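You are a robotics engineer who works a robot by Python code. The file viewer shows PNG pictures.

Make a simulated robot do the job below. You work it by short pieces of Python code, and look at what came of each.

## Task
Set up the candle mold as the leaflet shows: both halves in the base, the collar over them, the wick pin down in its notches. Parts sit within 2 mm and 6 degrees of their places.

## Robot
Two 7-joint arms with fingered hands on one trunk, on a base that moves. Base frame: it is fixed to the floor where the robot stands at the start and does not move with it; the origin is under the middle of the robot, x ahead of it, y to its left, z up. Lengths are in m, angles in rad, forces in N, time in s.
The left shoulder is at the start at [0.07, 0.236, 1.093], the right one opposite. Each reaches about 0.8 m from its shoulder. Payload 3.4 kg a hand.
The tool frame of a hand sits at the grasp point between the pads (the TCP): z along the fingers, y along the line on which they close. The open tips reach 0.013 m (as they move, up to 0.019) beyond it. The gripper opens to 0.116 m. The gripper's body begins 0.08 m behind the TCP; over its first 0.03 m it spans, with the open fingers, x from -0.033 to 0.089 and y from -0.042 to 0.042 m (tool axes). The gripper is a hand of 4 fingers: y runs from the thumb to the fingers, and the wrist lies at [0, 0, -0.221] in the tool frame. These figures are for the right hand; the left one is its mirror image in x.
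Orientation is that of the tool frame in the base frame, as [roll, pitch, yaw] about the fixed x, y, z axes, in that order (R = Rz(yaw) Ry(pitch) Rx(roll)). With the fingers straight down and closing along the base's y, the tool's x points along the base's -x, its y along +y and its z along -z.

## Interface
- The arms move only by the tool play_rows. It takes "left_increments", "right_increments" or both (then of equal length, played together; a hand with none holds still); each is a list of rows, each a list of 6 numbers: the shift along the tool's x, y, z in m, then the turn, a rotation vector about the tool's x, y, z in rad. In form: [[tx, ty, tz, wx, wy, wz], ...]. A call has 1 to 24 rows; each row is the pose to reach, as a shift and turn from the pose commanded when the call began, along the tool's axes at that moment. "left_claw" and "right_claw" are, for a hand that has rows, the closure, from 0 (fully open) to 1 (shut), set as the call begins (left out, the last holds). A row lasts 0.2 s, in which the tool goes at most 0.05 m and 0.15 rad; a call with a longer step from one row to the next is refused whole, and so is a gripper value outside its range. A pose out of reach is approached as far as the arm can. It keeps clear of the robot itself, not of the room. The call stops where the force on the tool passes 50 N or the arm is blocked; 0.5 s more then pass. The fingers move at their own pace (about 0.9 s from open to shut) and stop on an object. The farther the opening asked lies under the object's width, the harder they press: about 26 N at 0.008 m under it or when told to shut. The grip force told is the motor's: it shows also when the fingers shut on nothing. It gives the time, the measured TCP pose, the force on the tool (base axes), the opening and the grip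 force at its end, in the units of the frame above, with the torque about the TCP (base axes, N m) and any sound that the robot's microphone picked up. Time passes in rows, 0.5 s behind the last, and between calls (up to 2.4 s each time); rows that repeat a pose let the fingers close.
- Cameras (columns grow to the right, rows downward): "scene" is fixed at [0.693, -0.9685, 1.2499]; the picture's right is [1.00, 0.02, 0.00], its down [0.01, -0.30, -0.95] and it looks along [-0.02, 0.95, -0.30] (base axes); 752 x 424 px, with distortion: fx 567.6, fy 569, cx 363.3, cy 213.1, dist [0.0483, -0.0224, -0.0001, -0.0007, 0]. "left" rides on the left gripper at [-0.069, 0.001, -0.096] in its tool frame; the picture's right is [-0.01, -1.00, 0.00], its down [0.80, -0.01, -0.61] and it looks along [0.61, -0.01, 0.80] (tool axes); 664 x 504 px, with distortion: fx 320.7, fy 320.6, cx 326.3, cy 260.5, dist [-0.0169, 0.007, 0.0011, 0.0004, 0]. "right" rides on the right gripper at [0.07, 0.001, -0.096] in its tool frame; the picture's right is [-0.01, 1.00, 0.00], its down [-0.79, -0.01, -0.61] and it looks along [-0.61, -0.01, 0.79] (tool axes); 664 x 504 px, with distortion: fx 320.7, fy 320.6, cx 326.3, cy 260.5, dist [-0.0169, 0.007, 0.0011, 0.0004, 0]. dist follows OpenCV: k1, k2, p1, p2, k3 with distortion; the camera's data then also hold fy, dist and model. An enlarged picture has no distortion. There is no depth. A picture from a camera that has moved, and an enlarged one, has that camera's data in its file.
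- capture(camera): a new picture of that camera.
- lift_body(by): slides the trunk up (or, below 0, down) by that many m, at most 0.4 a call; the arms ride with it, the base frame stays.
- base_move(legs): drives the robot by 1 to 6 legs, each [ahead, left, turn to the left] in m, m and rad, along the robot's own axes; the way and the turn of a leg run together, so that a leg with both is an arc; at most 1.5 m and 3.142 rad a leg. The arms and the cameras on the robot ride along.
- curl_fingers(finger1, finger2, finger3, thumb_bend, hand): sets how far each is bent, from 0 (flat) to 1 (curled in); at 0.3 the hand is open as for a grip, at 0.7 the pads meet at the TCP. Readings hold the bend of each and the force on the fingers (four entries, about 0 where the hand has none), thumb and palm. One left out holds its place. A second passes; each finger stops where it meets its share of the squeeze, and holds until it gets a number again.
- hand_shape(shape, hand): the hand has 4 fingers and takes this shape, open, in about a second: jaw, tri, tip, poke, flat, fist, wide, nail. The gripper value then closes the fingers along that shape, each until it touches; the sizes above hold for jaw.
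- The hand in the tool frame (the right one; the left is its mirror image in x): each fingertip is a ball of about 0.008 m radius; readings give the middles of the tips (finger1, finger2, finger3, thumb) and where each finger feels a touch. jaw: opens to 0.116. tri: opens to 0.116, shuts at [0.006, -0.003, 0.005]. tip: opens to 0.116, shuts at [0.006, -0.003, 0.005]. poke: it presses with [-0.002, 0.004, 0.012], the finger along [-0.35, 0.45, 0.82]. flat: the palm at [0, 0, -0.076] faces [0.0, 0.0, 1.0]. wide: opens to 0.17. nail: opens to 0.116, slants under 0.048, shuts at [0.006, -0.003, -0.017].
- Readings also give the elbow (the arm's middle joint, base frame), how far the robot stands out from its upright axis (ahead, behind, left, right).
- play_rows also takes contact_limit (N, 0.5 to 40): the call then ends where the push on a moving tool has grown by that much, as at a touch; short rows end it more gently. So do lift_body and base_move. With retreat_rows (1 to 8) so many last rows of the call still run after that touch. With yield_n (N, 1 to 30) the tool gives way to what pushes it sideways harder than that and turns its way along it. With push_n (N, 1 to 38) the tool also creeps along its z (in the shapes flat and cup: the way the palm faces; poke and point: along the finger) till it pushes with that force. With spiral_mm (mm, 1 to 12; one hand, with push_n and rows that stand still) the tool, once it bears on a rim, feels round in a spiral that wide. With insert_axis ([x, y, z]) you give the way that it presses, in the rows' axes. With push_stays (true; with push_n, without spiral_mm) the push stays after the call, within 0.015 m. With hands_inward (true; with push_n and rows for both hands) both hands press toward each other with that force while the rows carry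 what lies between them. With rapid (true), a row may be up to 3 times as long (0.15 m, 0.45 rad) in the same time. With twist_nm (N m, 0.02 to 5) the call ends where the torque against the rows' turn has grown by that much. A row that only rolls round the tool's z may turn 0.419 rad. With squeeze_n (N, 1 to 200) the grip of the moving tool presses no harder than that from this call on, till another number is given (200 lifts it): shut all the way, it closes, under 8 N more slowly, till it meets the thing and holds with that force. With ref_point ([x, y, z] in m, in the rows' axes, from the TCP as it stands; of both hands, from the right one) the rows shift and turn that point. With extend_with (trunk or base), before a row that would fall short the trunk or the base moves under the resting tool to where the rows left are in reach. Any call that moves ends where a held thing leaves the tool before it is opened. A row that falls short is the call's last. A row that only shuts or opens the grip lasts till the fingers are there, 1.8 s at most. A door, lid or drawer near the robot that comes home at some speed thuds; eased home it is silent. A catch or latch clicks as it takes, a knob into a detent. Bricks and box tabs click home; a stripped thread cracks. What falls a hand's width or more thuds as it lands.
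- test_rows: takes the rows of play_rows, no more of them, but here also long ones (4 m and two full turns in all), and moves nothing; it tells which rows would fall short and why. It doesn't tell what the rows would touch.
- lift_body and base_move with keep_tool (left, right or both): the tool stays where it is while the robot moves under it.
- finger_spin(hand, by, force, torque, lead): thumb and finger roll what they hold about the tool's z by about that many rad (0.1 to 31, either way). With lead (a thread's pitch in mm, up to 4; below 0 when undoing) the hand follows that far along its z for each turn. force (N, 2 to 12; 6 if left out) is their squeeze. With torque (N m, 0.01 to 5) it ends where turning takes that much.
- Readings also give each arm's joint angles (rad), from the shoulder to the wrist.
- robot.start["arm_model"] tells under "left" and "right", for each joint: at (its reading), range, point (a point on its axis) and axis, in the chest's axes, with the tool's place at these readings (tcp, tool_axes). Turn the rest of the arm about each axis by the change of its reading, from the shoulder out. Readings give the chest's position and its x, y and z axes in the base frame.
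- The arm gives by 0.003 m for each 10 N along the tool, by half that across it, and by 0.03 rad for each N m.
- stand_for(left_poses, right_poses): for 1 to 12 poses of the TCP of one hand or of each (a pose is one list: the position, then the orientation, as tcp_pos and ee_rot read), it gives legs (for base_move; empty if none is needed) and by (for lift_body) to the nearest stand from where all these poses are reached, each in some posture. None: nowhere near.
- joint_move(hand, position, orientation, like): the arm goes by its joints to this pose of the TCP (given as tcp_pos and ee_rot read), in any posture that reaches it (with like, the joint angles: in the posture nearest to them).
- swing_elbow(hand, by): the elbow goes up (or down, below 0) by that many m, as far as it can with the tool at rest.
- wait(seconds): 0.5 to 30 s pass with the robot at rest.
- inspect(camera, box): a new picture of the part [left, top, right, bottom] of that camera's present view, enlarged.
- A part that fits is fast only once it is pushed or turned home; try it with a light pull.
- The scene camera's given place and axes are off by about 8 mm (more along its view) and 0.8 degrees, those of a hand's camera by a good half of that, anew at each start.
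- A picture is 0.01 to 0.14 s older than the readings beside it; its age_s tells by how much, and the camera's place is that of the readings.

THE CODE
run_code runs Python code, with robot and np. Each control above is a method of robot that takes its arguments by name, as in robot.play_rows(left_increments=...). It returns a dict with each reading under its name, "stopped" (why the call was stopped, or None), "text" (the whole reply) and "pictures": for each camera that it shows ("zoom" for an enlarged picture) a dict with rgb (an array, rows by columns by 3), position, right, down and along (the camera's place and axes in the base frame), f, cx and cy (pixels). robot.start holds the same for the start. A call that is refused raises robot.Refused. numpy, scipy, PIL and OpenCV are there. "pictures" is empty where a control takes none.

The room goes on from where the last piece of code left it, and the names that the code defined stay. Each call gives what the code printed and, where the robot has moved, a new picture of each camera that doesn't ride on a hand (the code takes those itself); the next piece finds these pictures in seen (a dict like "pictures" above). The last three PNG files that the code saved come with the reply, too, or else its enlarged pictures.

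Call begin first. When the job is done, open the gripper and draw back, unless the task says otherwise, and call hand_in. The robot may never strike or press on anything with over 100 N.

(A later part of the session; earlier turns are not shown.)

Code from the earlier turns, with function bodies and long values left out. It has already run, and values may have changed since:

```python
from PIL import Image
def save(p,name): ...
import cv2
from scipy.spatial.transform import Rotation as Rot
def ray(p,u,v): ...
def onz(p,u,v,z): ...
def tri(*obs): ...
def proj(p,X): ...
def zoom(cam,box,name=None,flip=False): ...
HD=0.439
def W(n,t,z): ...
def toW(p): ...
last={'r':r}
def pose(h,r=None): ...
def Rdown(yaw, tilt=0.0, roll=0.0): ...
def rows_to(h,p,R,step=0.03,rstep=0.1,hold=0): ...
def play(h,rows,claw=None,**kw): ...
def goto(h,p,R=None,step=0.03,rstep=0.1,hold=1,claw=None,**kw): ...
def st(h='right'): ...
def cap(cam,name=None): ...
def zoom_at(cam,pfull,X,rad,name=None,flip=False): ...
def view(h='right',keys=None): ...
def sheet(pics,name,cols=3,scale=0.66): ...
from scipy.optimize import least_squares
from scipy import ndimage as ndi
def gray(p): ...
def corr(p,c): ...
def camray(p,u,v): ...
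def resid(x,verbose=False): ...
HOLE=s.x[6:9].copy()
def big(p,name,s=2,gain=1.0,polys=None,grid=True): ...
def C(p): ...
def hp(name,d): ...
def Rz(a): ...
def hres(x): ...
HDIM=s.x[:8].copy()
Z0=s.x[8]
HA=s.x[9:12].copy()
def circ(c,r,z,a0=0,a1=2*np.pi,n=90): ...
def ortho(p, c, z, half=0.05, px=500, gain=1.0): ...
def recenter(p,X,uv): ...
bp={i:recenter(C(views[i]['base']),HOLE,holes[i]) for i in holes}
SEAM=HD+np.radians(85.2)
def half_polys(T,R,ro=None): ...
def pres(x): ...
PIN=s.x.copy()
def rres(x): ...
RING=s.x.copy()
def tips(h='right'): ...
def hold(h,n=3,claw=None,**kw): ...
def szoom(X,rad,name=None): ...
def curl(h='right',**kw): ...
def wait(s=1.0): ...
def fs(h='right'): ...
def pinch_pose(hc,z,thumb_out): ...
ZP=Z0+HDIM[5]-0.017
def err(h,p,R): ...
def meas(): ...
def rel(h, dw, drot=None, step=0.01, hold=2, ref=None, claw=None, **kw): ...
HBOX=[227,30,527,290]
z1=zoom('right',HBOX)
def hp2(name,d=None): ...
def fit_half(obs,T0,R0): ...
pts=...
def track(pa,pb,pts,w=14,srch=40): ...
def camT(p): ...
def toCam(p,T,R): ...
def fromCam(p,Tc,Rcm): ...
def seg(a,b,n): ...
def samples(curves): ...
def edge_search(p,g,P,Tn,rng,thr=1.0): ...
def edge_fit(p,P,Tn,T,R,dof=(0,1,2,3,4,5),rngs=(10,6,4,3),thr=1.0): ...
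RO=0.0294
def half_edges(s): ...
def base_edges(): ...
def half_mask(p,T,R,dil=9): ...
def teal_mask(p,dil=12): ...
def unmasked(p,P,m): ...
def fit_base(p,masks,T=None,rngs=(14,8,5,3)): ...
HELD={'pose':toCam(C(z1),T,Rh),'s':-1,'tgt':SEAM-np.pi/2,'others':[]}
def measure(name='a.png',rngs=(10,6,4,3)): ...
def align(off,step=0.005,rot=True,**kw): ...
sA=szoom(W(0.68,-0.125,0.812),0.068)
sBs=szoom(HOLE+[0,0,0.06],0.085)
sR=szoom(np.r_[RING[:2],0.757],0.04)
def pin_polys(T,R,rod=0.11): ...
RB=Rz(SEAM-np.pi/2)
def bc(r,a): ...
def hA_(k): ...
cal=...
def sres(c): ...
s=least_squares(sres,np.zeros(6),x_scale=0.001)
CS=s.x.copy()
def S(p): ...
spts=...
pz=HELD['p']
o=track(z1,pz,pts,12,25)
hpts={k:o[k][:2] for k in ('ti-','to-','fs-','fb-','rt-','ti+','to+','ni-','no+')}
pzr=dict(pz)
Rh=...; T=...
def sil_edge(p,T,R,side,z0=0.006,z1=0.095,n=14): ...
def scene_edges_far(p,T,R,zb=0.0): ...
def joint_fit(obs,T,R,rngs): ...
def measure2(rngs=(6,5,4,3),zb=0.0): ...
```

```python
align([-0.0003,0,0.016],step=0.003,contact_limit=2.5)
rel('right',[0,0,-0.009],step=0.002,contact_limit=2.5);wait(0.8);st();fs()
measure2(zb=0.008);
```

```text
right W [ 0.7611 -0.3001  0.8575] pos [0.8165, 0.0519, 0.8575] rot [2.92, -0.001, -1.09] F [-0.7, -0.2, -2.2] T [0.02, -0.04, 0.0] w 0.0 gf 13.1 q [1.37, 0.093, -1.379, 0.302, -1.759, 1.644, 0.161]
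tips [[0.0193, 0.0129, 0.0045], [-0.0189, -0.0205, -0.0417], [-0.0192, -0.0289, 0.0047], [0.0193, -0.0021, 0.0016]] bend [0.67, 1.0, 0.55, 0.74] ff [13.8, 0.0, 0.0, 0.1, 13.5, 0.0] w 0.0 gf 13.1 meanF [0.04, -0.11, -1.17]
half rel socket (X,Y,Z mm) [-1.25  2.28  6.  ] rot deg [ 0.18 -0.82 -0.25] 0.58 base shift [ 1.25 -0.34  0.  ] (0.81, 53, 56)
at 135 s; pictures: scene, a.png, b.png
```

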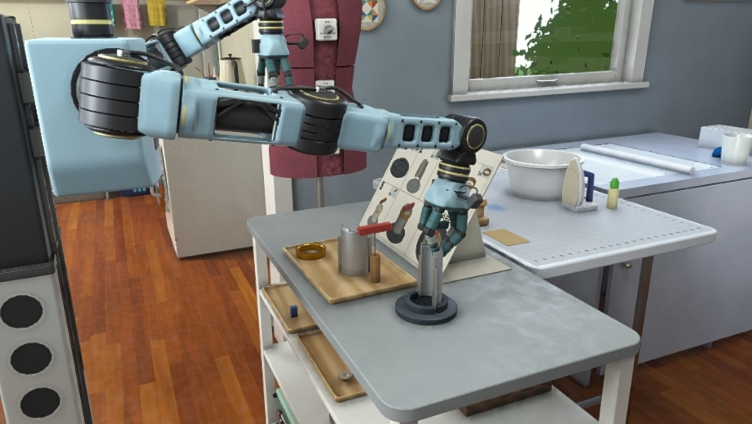

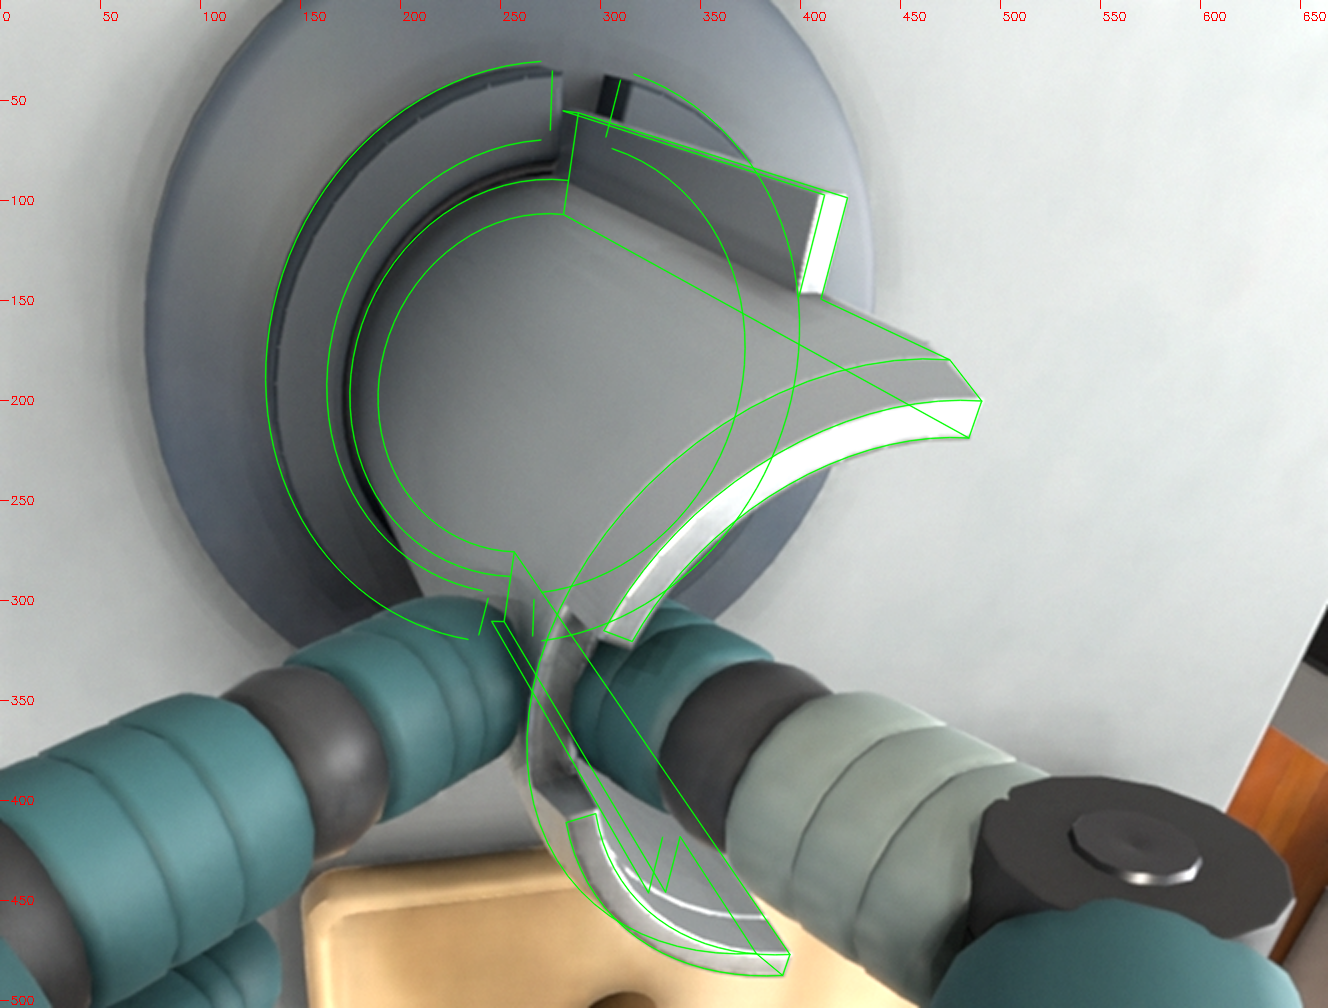

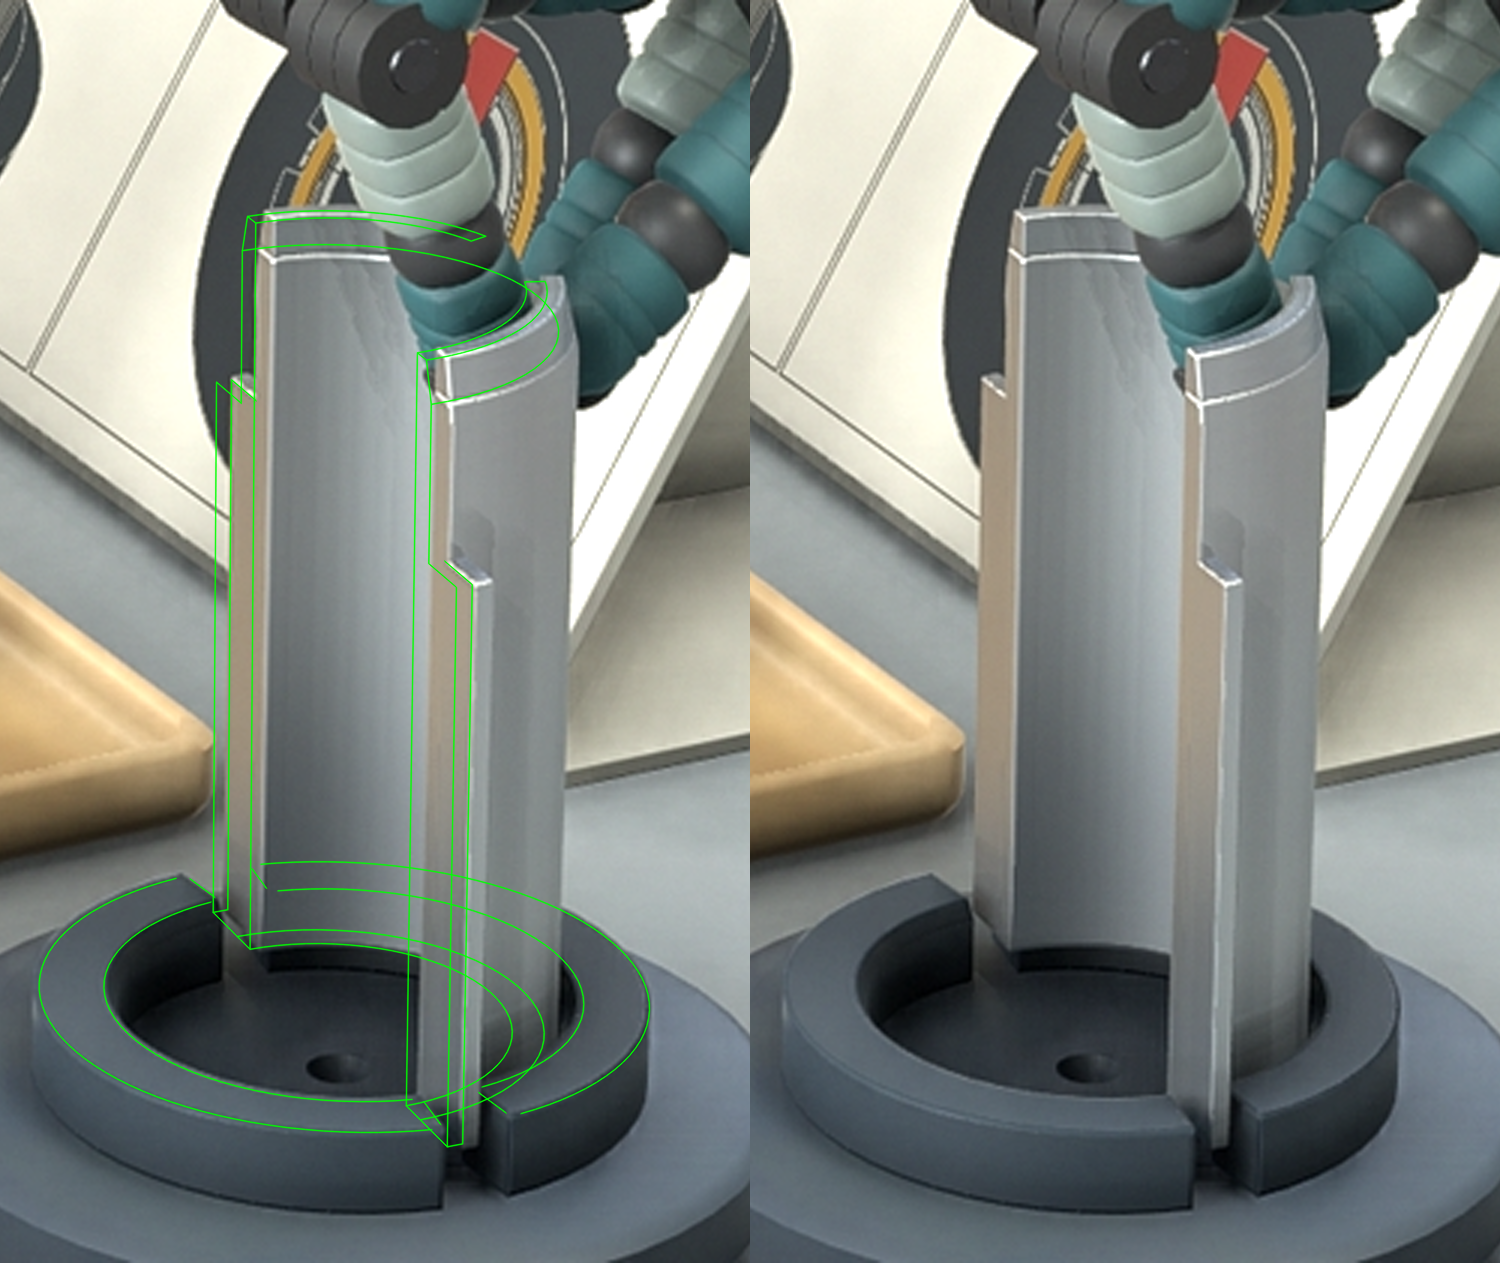

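```python
def lift(by,**kw):
    r=robot.lift_body(by=by,**kw);last['r']=r
    if r['stopped']: print('STOPPED',r['stopped'])
    return r
lift(-0.005,contact_limit=2.5);wait(0.8);st();fs()
def sview(name='b.png'):
    ps=S(szoom(HOLE+[0,0,0.06],0.085));raw=big(ps,None,3,1.3,grid=False);return ps,raw[:,750:1500]
ps,im1=sview()
if last['r']['right_mean force'][2]<-0.3:
    lift(-0.002,contact_limit=2.5);wait(0.8);st();fs()
ps,im2=sview();Image.fromarray(np.hstack([im1,im2])).save('b.png')
zoom('right',HBOX,'a.png');
```

```text
right W [ 0.7608 -0.3001  0.8529] pos [0.8162, 0.0517, 0.8529] rot [2.922, 0.001, -1.09] F [0.1, -0.7, -0.9] T [0.02, 0.0, -0.01] w 0.0 gf 14.0 q [1.374, 0.098, -1.426, 0.307, -1.712, 1.635, 0.164]
tips [[0.0193, 0.0129, 0.0045], [-0.0189, -0.0205, -0.0417], [-0.0192, -0.0289, 0.0047], [0.0193, -0.0021, 0.0016]] bend [0.67, 1.0, 0.55, 0.74] ff [13.8, 0.1, 0.0, 0.0, 13.5, 0.0] w 0.0 gf 14.0 meanF [-0.03, -0.34, -1.21]
right W [ 0.7606 -0.2994  0.8525] pos [0.8157, 0.0523, 0.8525] rot [2.92, -0.001, -1.09] F [-0.4, 0.8, 1.1] T [-0.01, -0.01, 0.01] w 0.0 gf 14.1 q [1.368, 0.098, -1.391, 0.312, -1.749, 1.642, 0.166]
tips [[0.0193, 0.0129, 0.0045], [-0.0189, -0.0205, -0.0417], [-0.0192, -0.0289, 0.0047], [0.0193, -0.0021, 0.0016]] bend [0.67, 1.0, 0.55, 0.75] ff [13.9, 0.1, 0.1, 0.1, 14.3, 0.0] w 0.0 gf 14.1 meanF [0.13, 0.61, 0.7]
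at 138 s; pictures: scene, b.png, a.png
```

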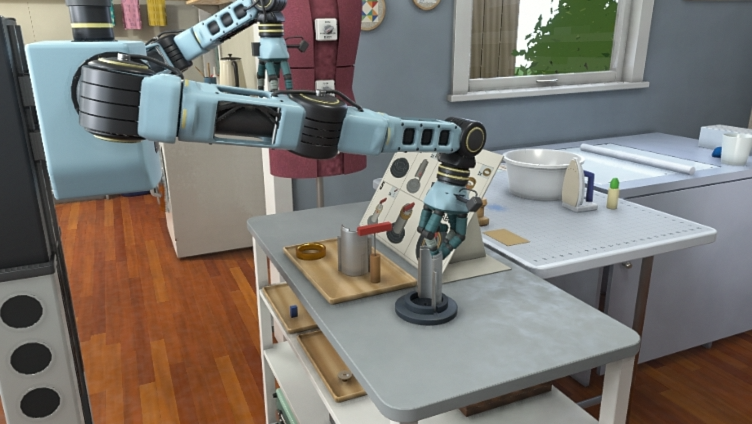

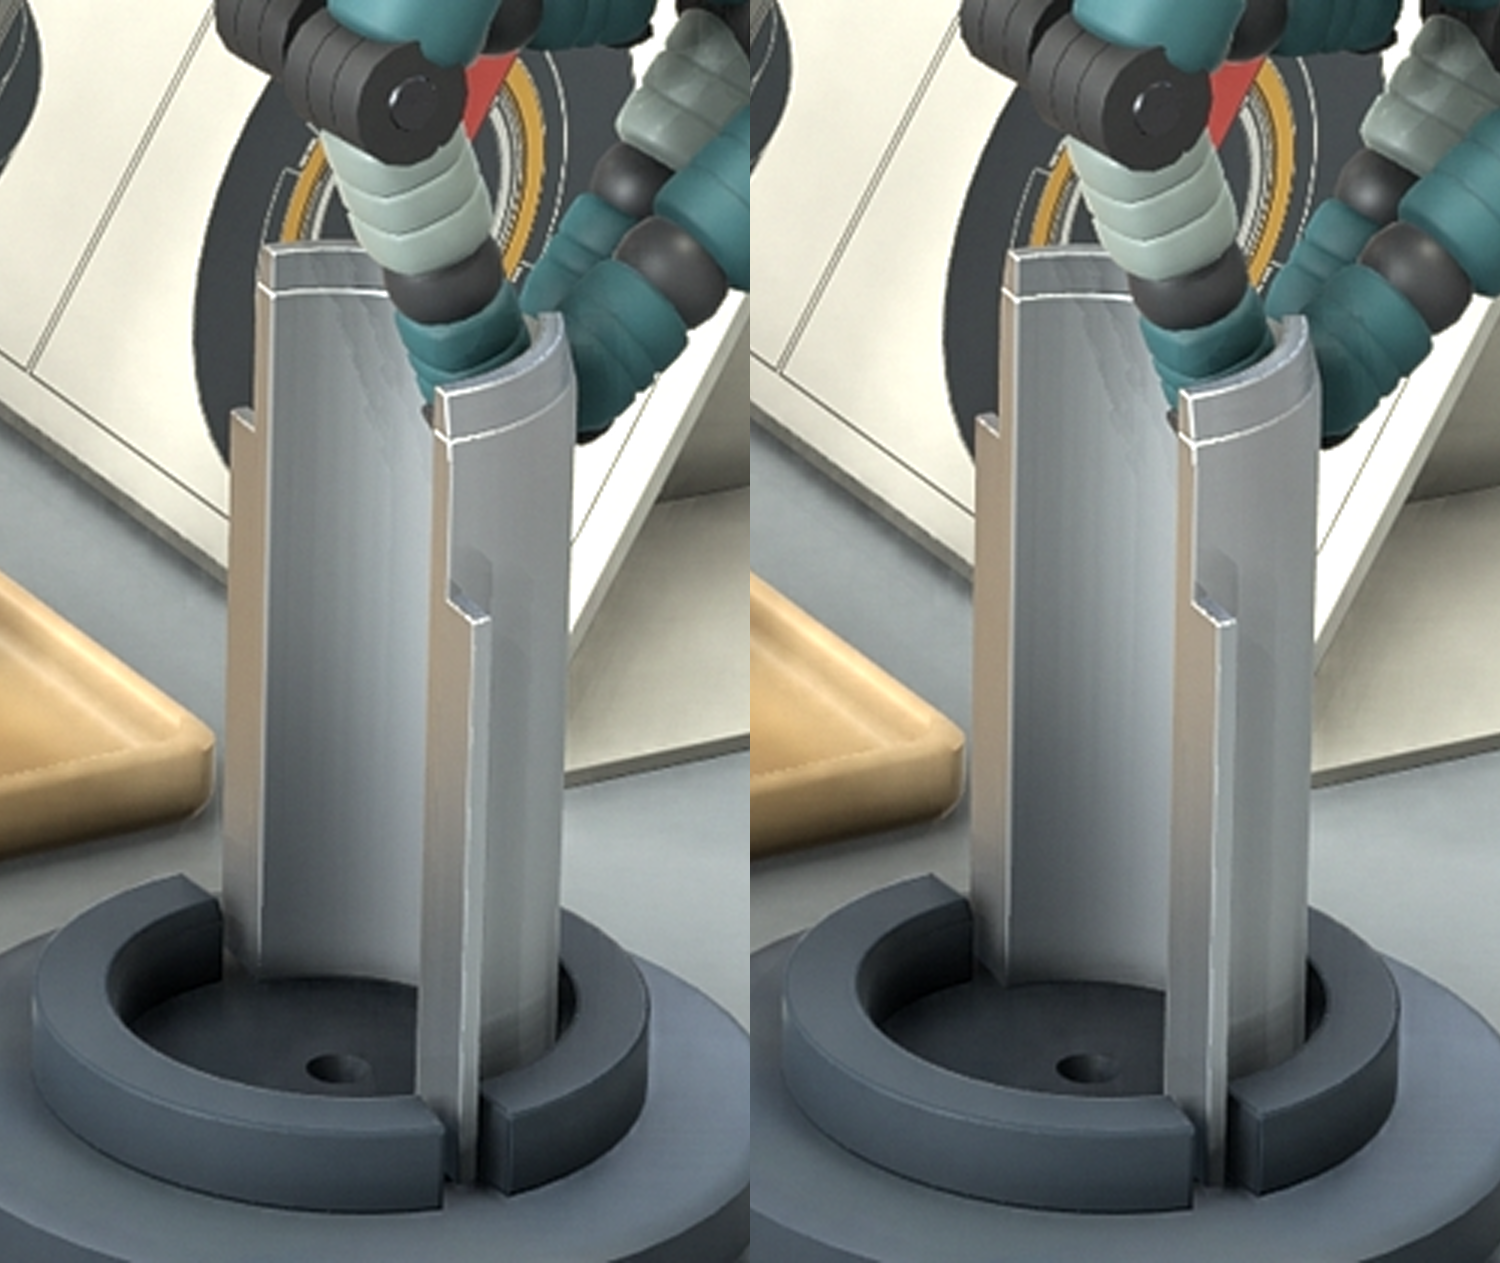

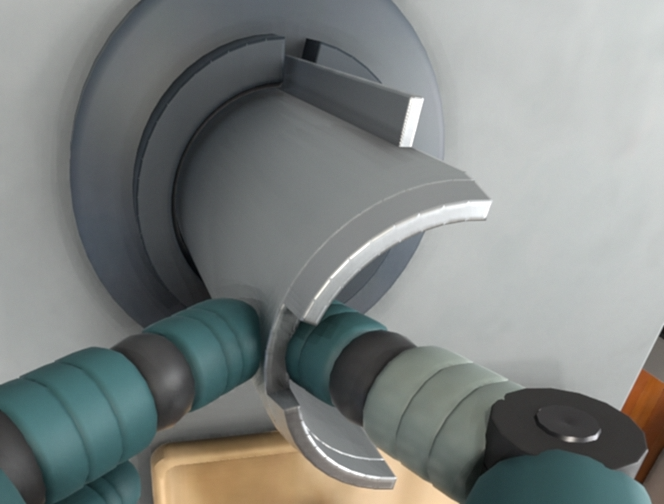

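```python
curl(finger1=0.61,thumb_bend=0.67);wait(0.8);fs()
ps,im1=sview();Image.fromarray(im1).save('b.png');zoom('right',HBOX,'a.png');
```

```text
curl {'finger1': 0.61, 'thumb_bend': 0.67} tips [[0.0194, 0.022, 0.0041], [-0.0189, -0.0205, -0.0417], [-0.0192, -0.0289, 0.0047], [0.0191, -0.0138, 0.0053]] bend [0.61, 1.0, 0.55, 0.67] ff [0.1, 0.0, 0.0, 0.1, 0.0, 0.0] w 0.0194 gf 0.0
tips [[0.0185, 0.0211, 0.0043], [-0.0189, -0.0205, -0.0417], [-0.0192, -0.0289, 0.0047], [0.0194, -0.0115, 0.0042]] bend [0.61, 1.0, 0.55, 0.68] ff [0.0, 0.1, 0.1, 0.0, 0.1, 0.0] w 0.0189 gf 0.2 meanF [0.03, 0.15, 0.4]
at 140 s; pictures: scene, b.png, a.png
```

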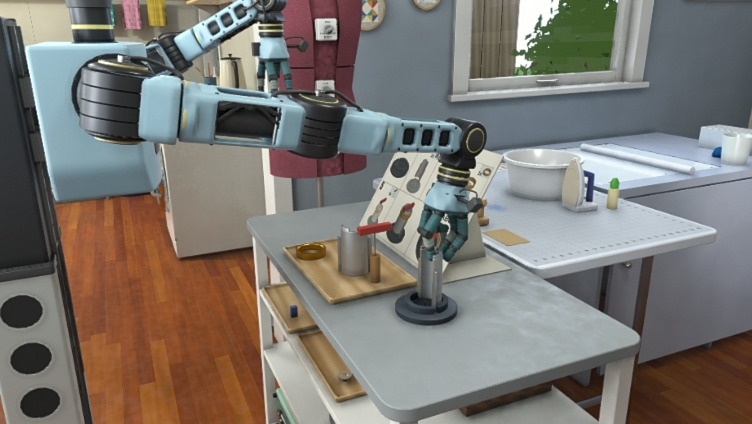

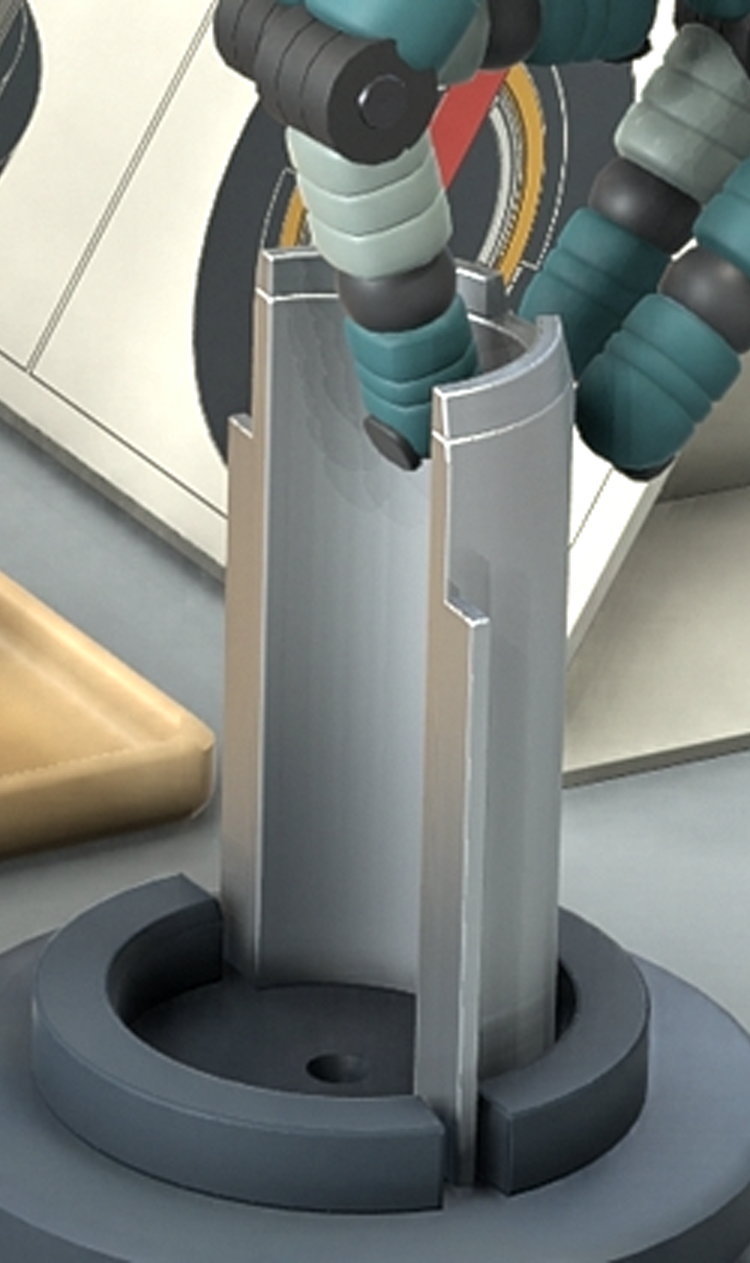

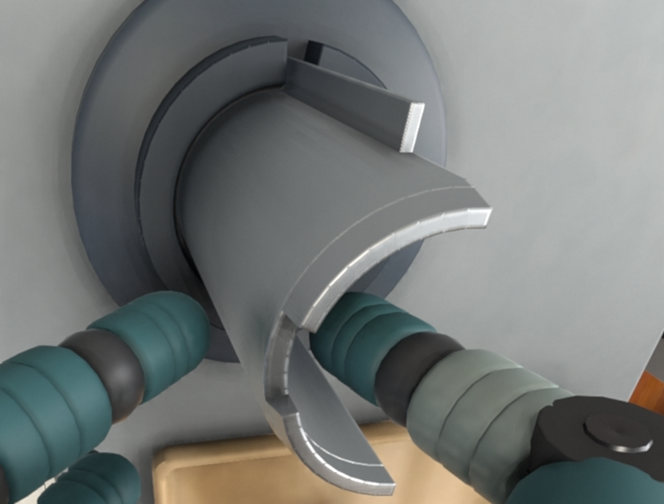

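```python
rel('right',[0,0,0.05],step=0.006);st()
goto('right',W(0.70,-0.345,0.93),Rdown(SEAM),0.015,0.06,hold=3);st()
pf=cap('right'); zt=zoom_at('right',pf,HOLE+[0,0,0.055],0.07)
def fit_base2(p,masks,T0=None):
    # coarse grid search and then edge fit
    P,Tn=samples(base_edges());R=Rz(SEAM-np.pi/2);T=HOLE.copy() if T0 is None else T0
    ok=unmasked(p,P@R.T+T,sum(masks));P,Tn=P[ok],Tn[ok]
    g=cv2.GaussianBlur(gray(p),(0,0),1.2);gx=cv2.Sobel(g,cv2.CV_32F,1,0)/8;gy=cv2.Sobel(g,cv2.CV_32F,0,1)/8
    Pw=P@R.T+T;uv=proj(p,Pw);t=proj(p,Pw+(Tn@R.T)*1e-4)-uv;t/=np.linalg.norm(t,axis=1)[:,None];best=[]
    for dx in np.arange(-4,4.01,0.25):
        for dy in np.arange(-4,4.01,0.25):
            u=proj(p,Pw+np.array([dx,dy,0])/1000);a=ndi.map_coordinates(gx,[u[:,1],u[:,0]],order=1);b=ndi.map_coordinates(gy,[u[:,1],u[:,0]],order=1)
            best.append((np.minimum(np.abs(-t[:,1]*a+t[:,0]*b),2.0).mean(),dx,dy))
    sc,dx,dy=max(best)
    T,R,q=edge_fit(p,P,Tn,T+np.array([dx,dy,0])/1000,R,dof=(0,1),rngs=(3,2.5),thr=0.7)
    return T,R,q
def fit_base(p,masks,T=None,rngs=None): return fit_base2(p,masks,T)
p=C(zt);Tb,Rb,qb=fit_base(p,[half_mask(p,HOLE,RB,14),teal_mask(p)]);print(toW(Tb-HOLE)*1000,qb)
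p['position']=p['position']-(Tb-HOLE)
big(p,'a.png',2,1.4,polys=half_polys(HOLE,RB)+[c@RB.T+HOLE for c in base_edges()]);big(p,'b.png',2,1.4)
```

```text
right W [ 0.7592 -0.2989  0.9022] pos [0.8143, 0.0521, 0.9022] rot [2.92, -0.001, -1.09] F [-0.4, 0.4, 0.4] T [0.01, -0.03, 0.01] w 0.0189 gf 0.2 q [1.44, 0.218, -1.405, 0.543, -1.693, 1.742, 0.278]
right W [ 0.7007 -0.3467  0.93  ] pos [0.7816, -0.016, 0.93] rot [3.138, 0.004, -1.214] F [0.2, -0.4, 0.8] T [-0.01, -0.05, 0.0] w 0.0189 gf 0.1 q [1.412, 0.812, -1.391, 1.494, -1.681, 1.623, 0.75]
[-2.0785  0.9453  0.    ] (0.73, 99, 99)
at 145 s; pictures: scene, a.png, b.png
```

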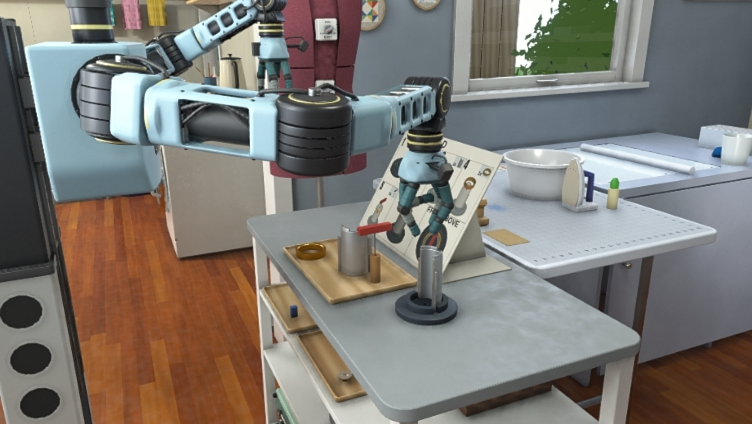

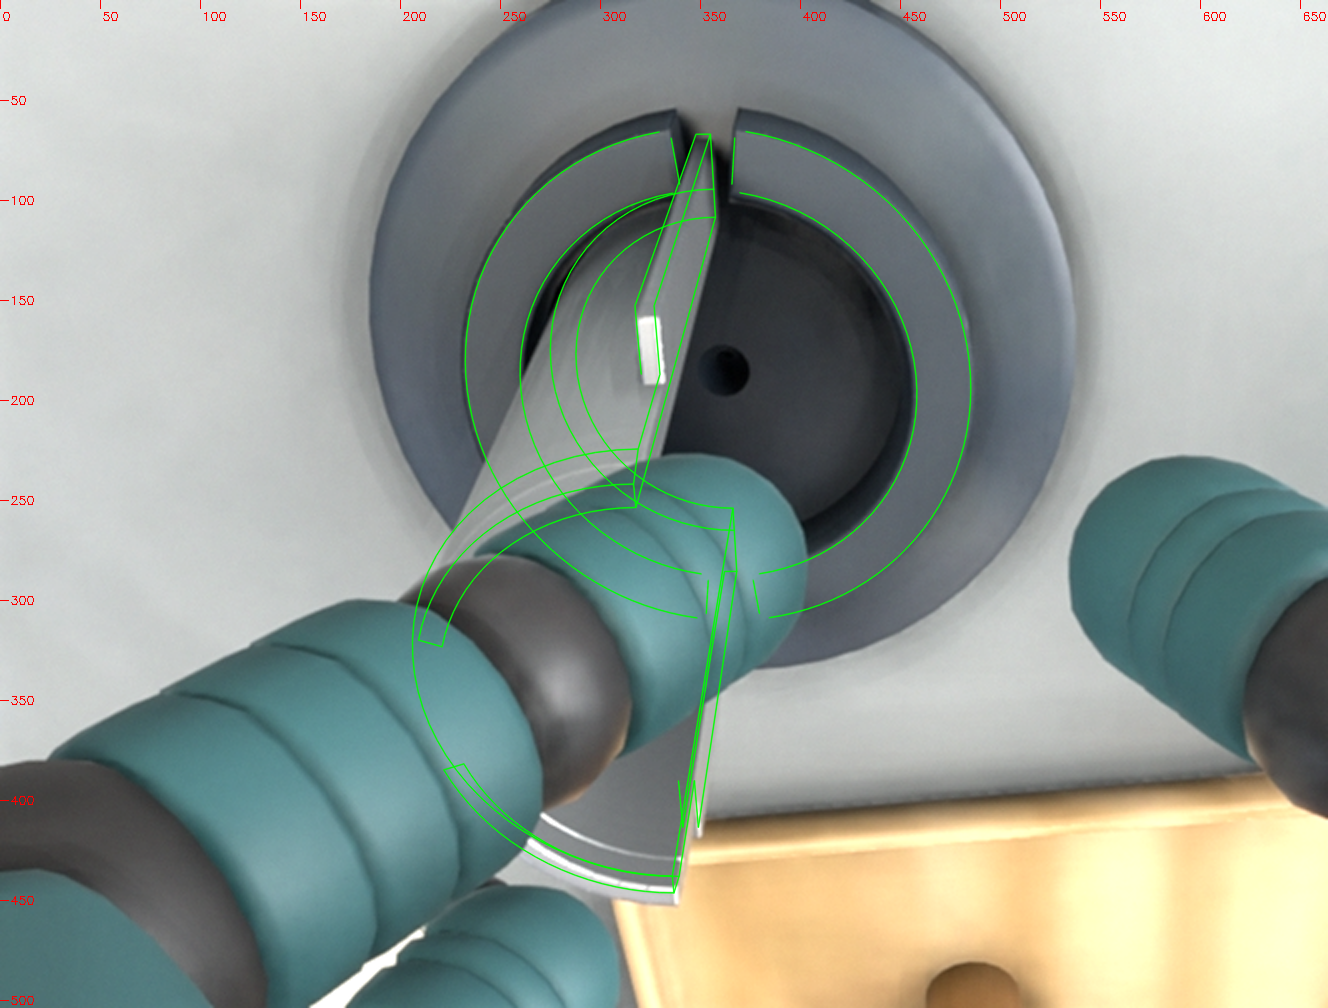

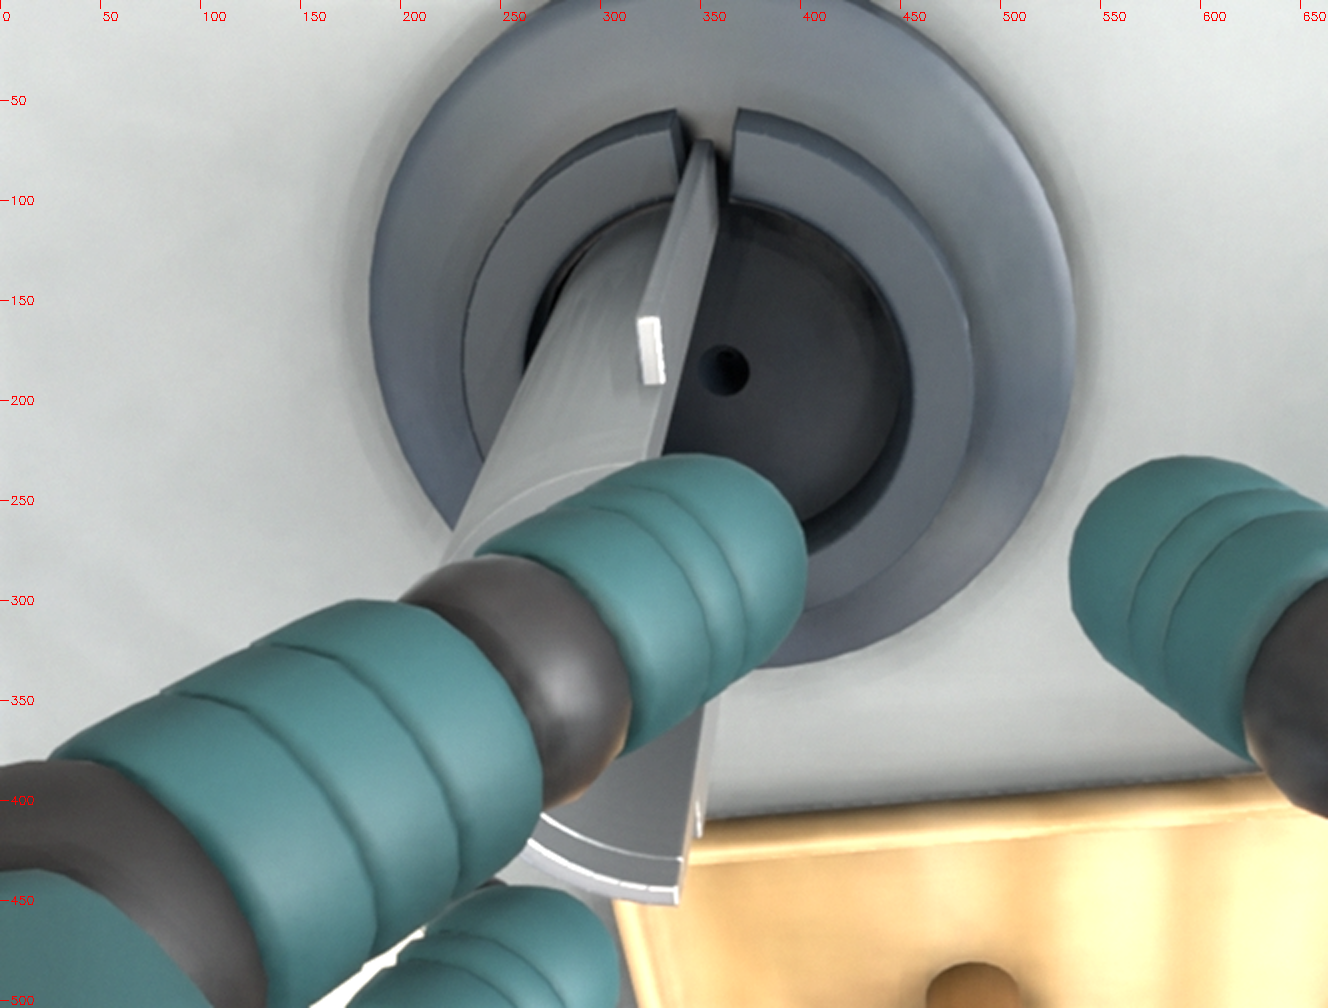

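```python
goto('right',W(0.725,-0.33,0.96),Rdown(SEAM),0.015,0.06)
curl(finger1=0.3,thumb_bend=0.3,finger2=0.3,finger3=0.3);wait(1.5)
pf=cap('right'); zt=zoom_at('right',pf,HOLE+[0,0,0.055],0.06)
p=C(zt);Tb,Rb,qb=fit_base(p,[half_mask(p,HOLE,RB,14),teal_mask(p)]);print(toW(Tb-HOLE)*1000,qb)
p['position']=p['position']-(Tb-HOLE)
ps=S(szoom(HOLE+[0,0,0.06],0.085))
P,Tn=half_edges(-1);k=P[:,2]>0.05
T1,R1h,q=joint_fit([(p,P[k],Tn[k],1),(ps,*scene_edges_far(ps,HOLE,RB,0.012),1)],HOLE+RB@[-0.0003,0.0006,0],RB,(5,4,3))
print(RB.T@(T1-HOLE)*1000,np.degrees(Rot.from_matrix(RB.T@R1h).as_rotvec()),q)
big(p,'a.png',2,1.4,polys=half_polys(T1,R1h)+[c@RB.T+HOLE for c in base_edges()])
im=ortho(bp[12],HOLE,HOLE[2],0.04,800,2.2);cv2.circle(im,(400,400),294,(0,255,0),1);cv2.circle(im,(400,400),310,(255,0,0),1);Image.fromarray(im).save('b.png')
```

```text
curl {'finger1': 0.3, 'thumb_bend': 0.3, 'finger2': 0.3, 'finger3': 0.3} tips [[0.0193, 0.0552, 0.0057], [-0.0184, 0.0072, -0.0088], [-0.019, -0.0557, 0.0056], [0.0184, -0.0668, 0.0057]] bend [0.37, 0.74, 0.37, 0.31] ff [0.0, 0.0, 0.0, 0.0, 0.1, 0.1] w 0.1063 gf 0.0
[ 0.1716 -0.6325  0.    ] (0.67, 127, 127)
[-0.4331  0.2869  0.2846] [-0.5866 -0.2143  0.063 ] 0.46
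at 149 s; pictures: scene, a.png, b.png
```

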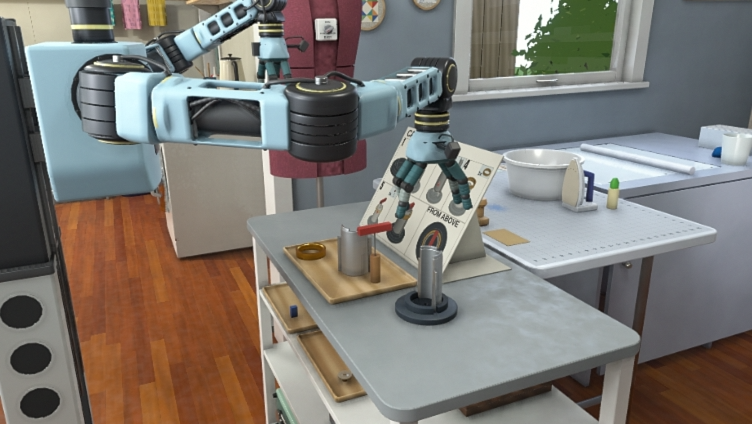

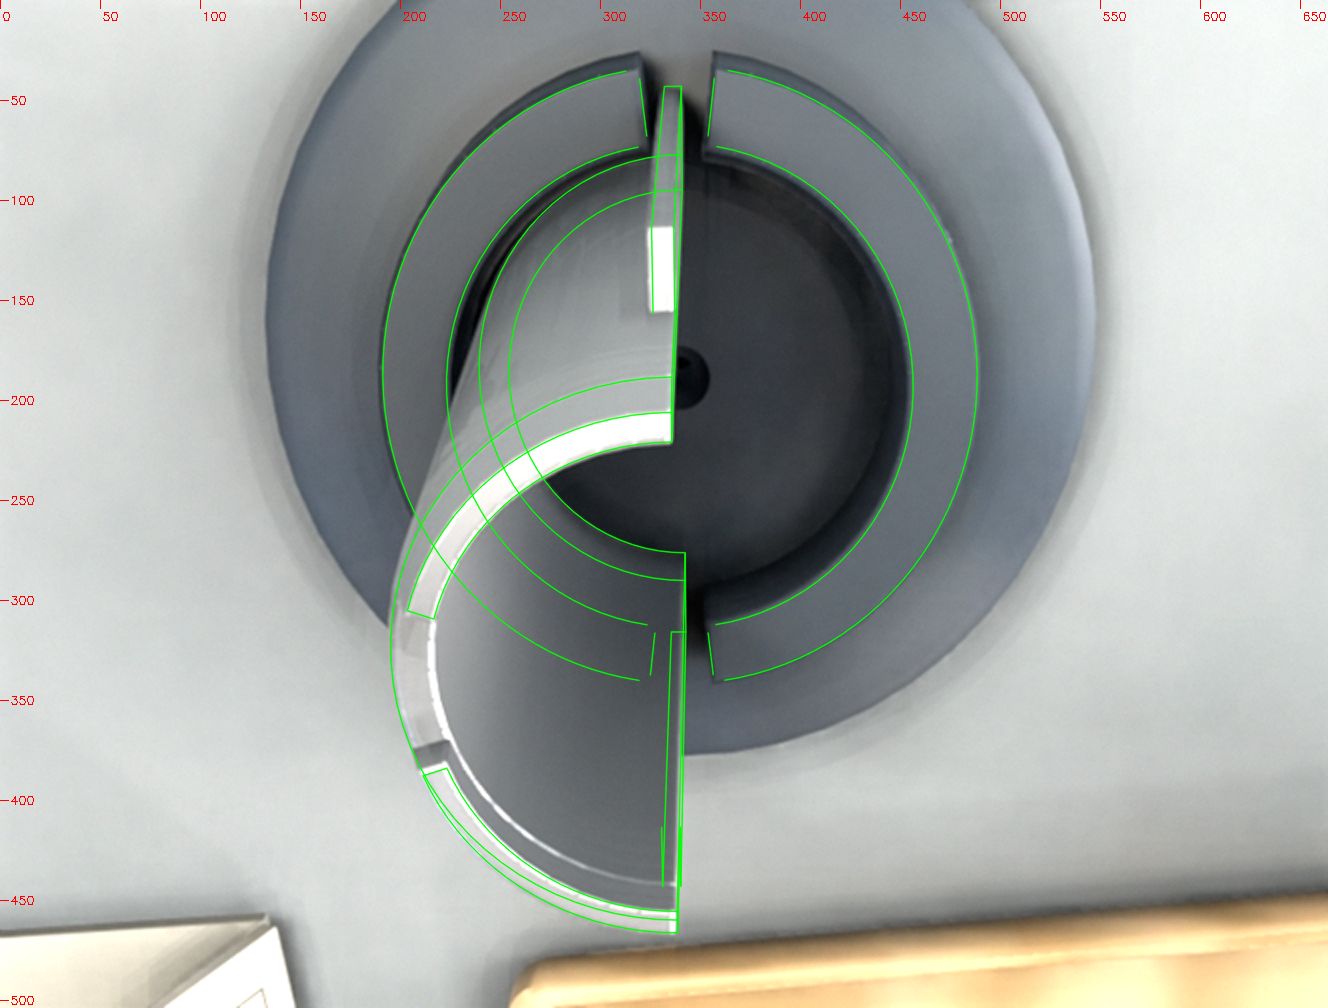

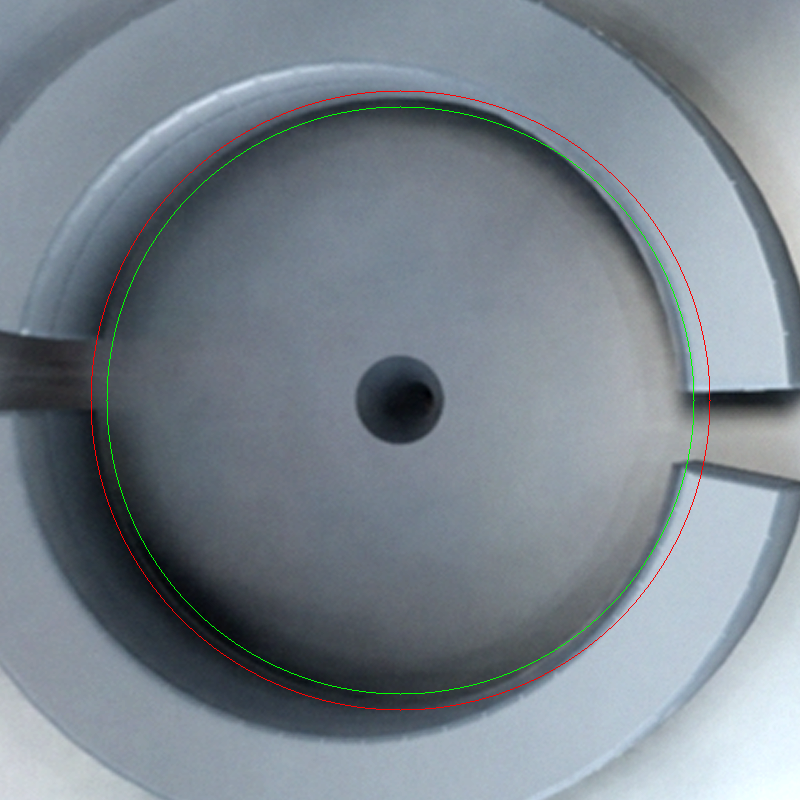

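```python
HALF1=(T1.copy(),R1h.copy())
curl(finger3=1.0,finger1=0.65,thumb_bend=0.62);wait(1.8);curl(finger2=0.55);wait(0.6);fs()
p,R=pinch_pose(HA,ZP,False)
goto('right',[p[0],p[1],0.96],R,0.03,0.12)
goto('right',p+[0,0,0.06],R,0.015,hold=2);st();print(*err('right',p+[0,0,0.06],R))
PA=half_polys(np.r_[HA[:2],Z0],Rz(HA[2]));RP=Rot.from_rotvec(PIN[3:6]).as_matrix()@Rz(HD)
pf=cap('right'); big(C(pf),'a.png',2,polys=PA+pin_polys(PIN[:3],RP))
szoom(p+[0,0,0.01],0.09,'c.png');
```

```text
curl {'finger3': 1.0, 'finger1': 0.65, 'thumb_bend': 0.62} tips [[0.0191, 0.0228, 0.0078], [-0.0188, 0.0632, 0.0047], [-0.0199, -0.0145, 0.007], [0.0194, -0.0202, 0.0052]] bend [0.59, 0.31, 0.65, 0.62] ff [0.0, 0.0, 0.0, 0.0, 0.0, 0.0] w 0.0282 gf 0.0
curl {'finger2': 0.55} tips [[0.0193, 0.0147, 0.0051], [-0.0195, 0.0416, 0.0073], [-0.0201, 0.0213, -0.0413], [0.0194, -0.0202, 0.0052]] bend [0.65, 0.47, 0.99, 0.62] ff [0.0, 0.0, 0.0, 0.0, 0.1, 0.1] w 0.0206 gf 0.1
tips [[0.0193, 0.0147, 0.0051], [-0.019, 0.0328, 0.0057], [-0.0188, 0.0206, -0.0427], [0.0194, -0.0202, 0.0052]] bend [0.65, 0.53, 1.0, 0.62] ff [0.0, 0.0, 0.0, 0.0, 0.1, 0.1] w 0.0206 gf 0.0 meanF [-0.11, -0.27, -0.54]
goto err 0.0035 0.006
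goto err 0.0031 0.007
right W [ 0.6454 -0.1063  0.9038] pos [0.6294, 0.1781, 0.9038] rot [3.138, 0.001, -0.104] F [-0.4, -0.3, 0.1] T [0.01, 0.01, 0.01] w 0.0206 gf 0.1 q [1.407, 0.265, -1.491, 1.468, -1.735, 1.592, 0.166]
[-2.1495  1.6542  1.5292] [-2.5679  2.7042 -6.4463]
at 159 s; pictures: scene, a.png, c.png
```

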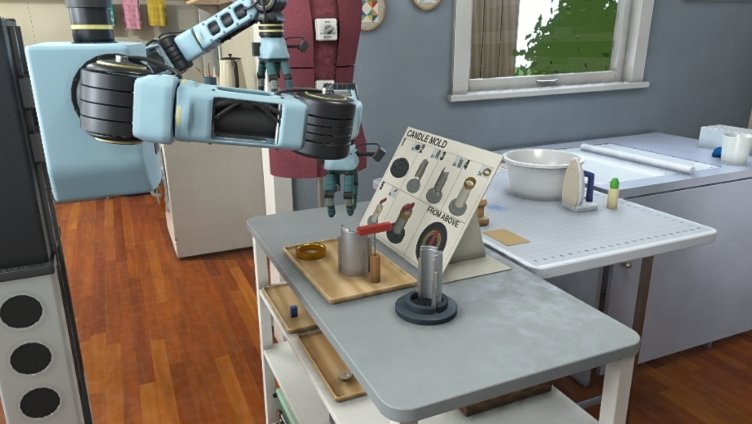

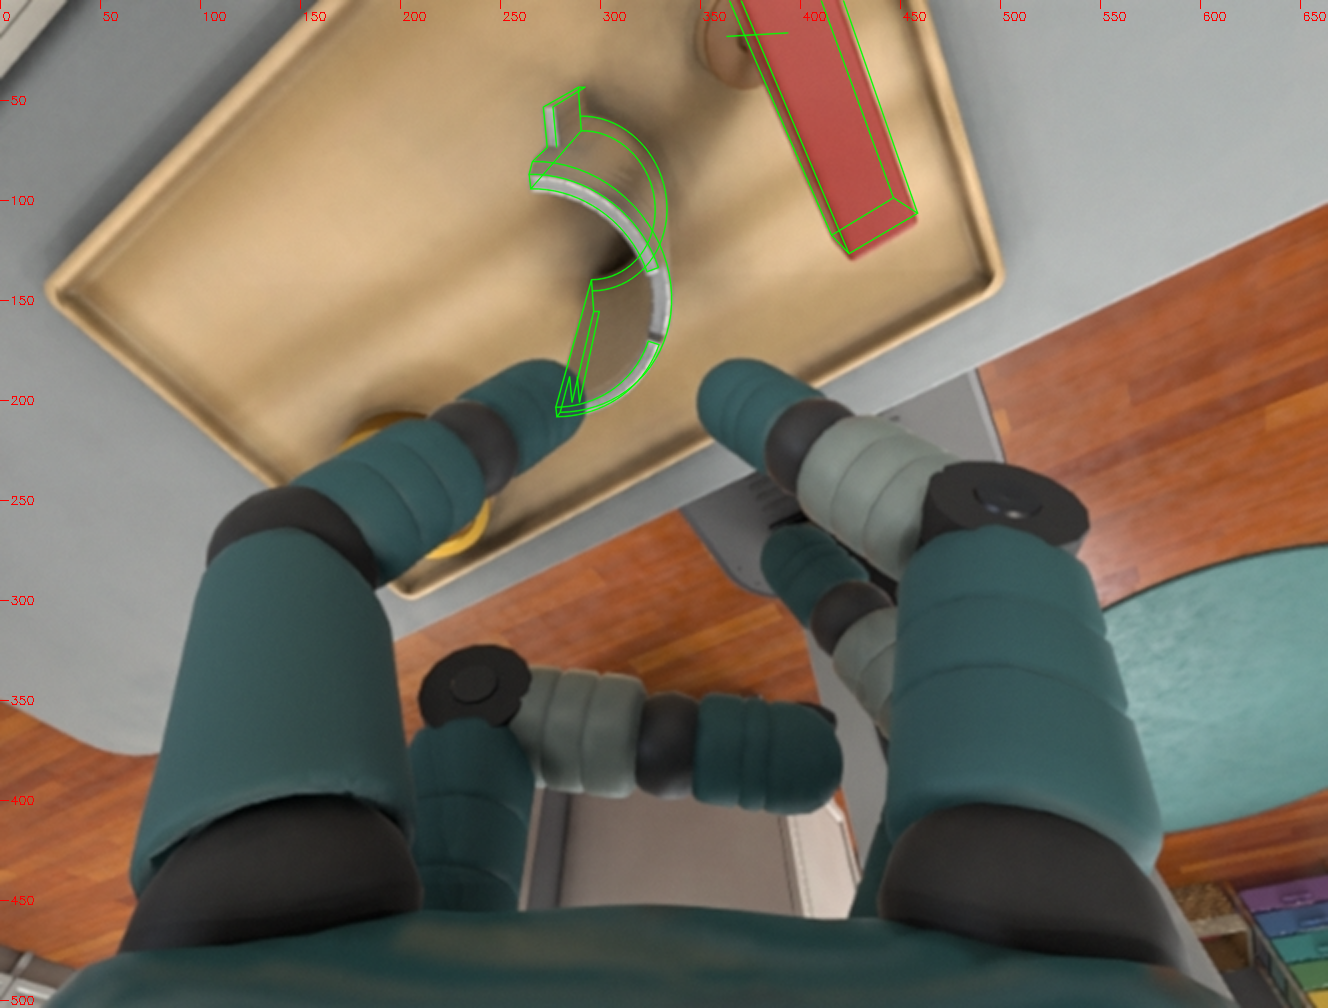

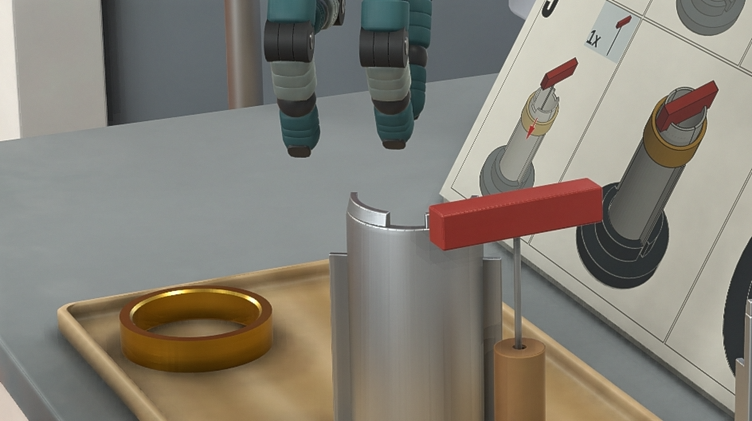

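```python
for q in pin_polys(PIN[:3],RP)[0][:4]: print(R.T@(q-p))
goto('right',p+[0,0,0.02],R,0.008,hold=2,contact_limit=2.5);st();print(*err('right',p+[0,0,0.02],R))
pf=cap('right'); big(C(pf),'a.png',2,polys=PA+pin_polys(PIN[:3],RP))
szoom(p+[0,0,0.01],0.07,'c.png');
```

```text
[ 0.0962  0.0009 -0.0329]
[ 0.1033  0.0126 -0.0327]
[ 0.0415  0.0502 -0.0321]
[ 0.0344  0.0386 -0.0323]
right W [ 0.6471 -0.1092  0.8625] pos [0.6322, 0.1762, 0.8625] rot [-3.138, 0.002, -0.096] F [0.4, 0.9, 0.0] T [0.02, 0.0, 0.01] w 0.0206 gf 0.1 q [1.344, 0.264, -1.534, 1.436, -1.785, 1.513, 0.136]
[-0.4226 -1.2557  0.2292] [ 4.1102 -0.1143  1.5483]
at 161 s; pictures: scene, a.png, c.png
```

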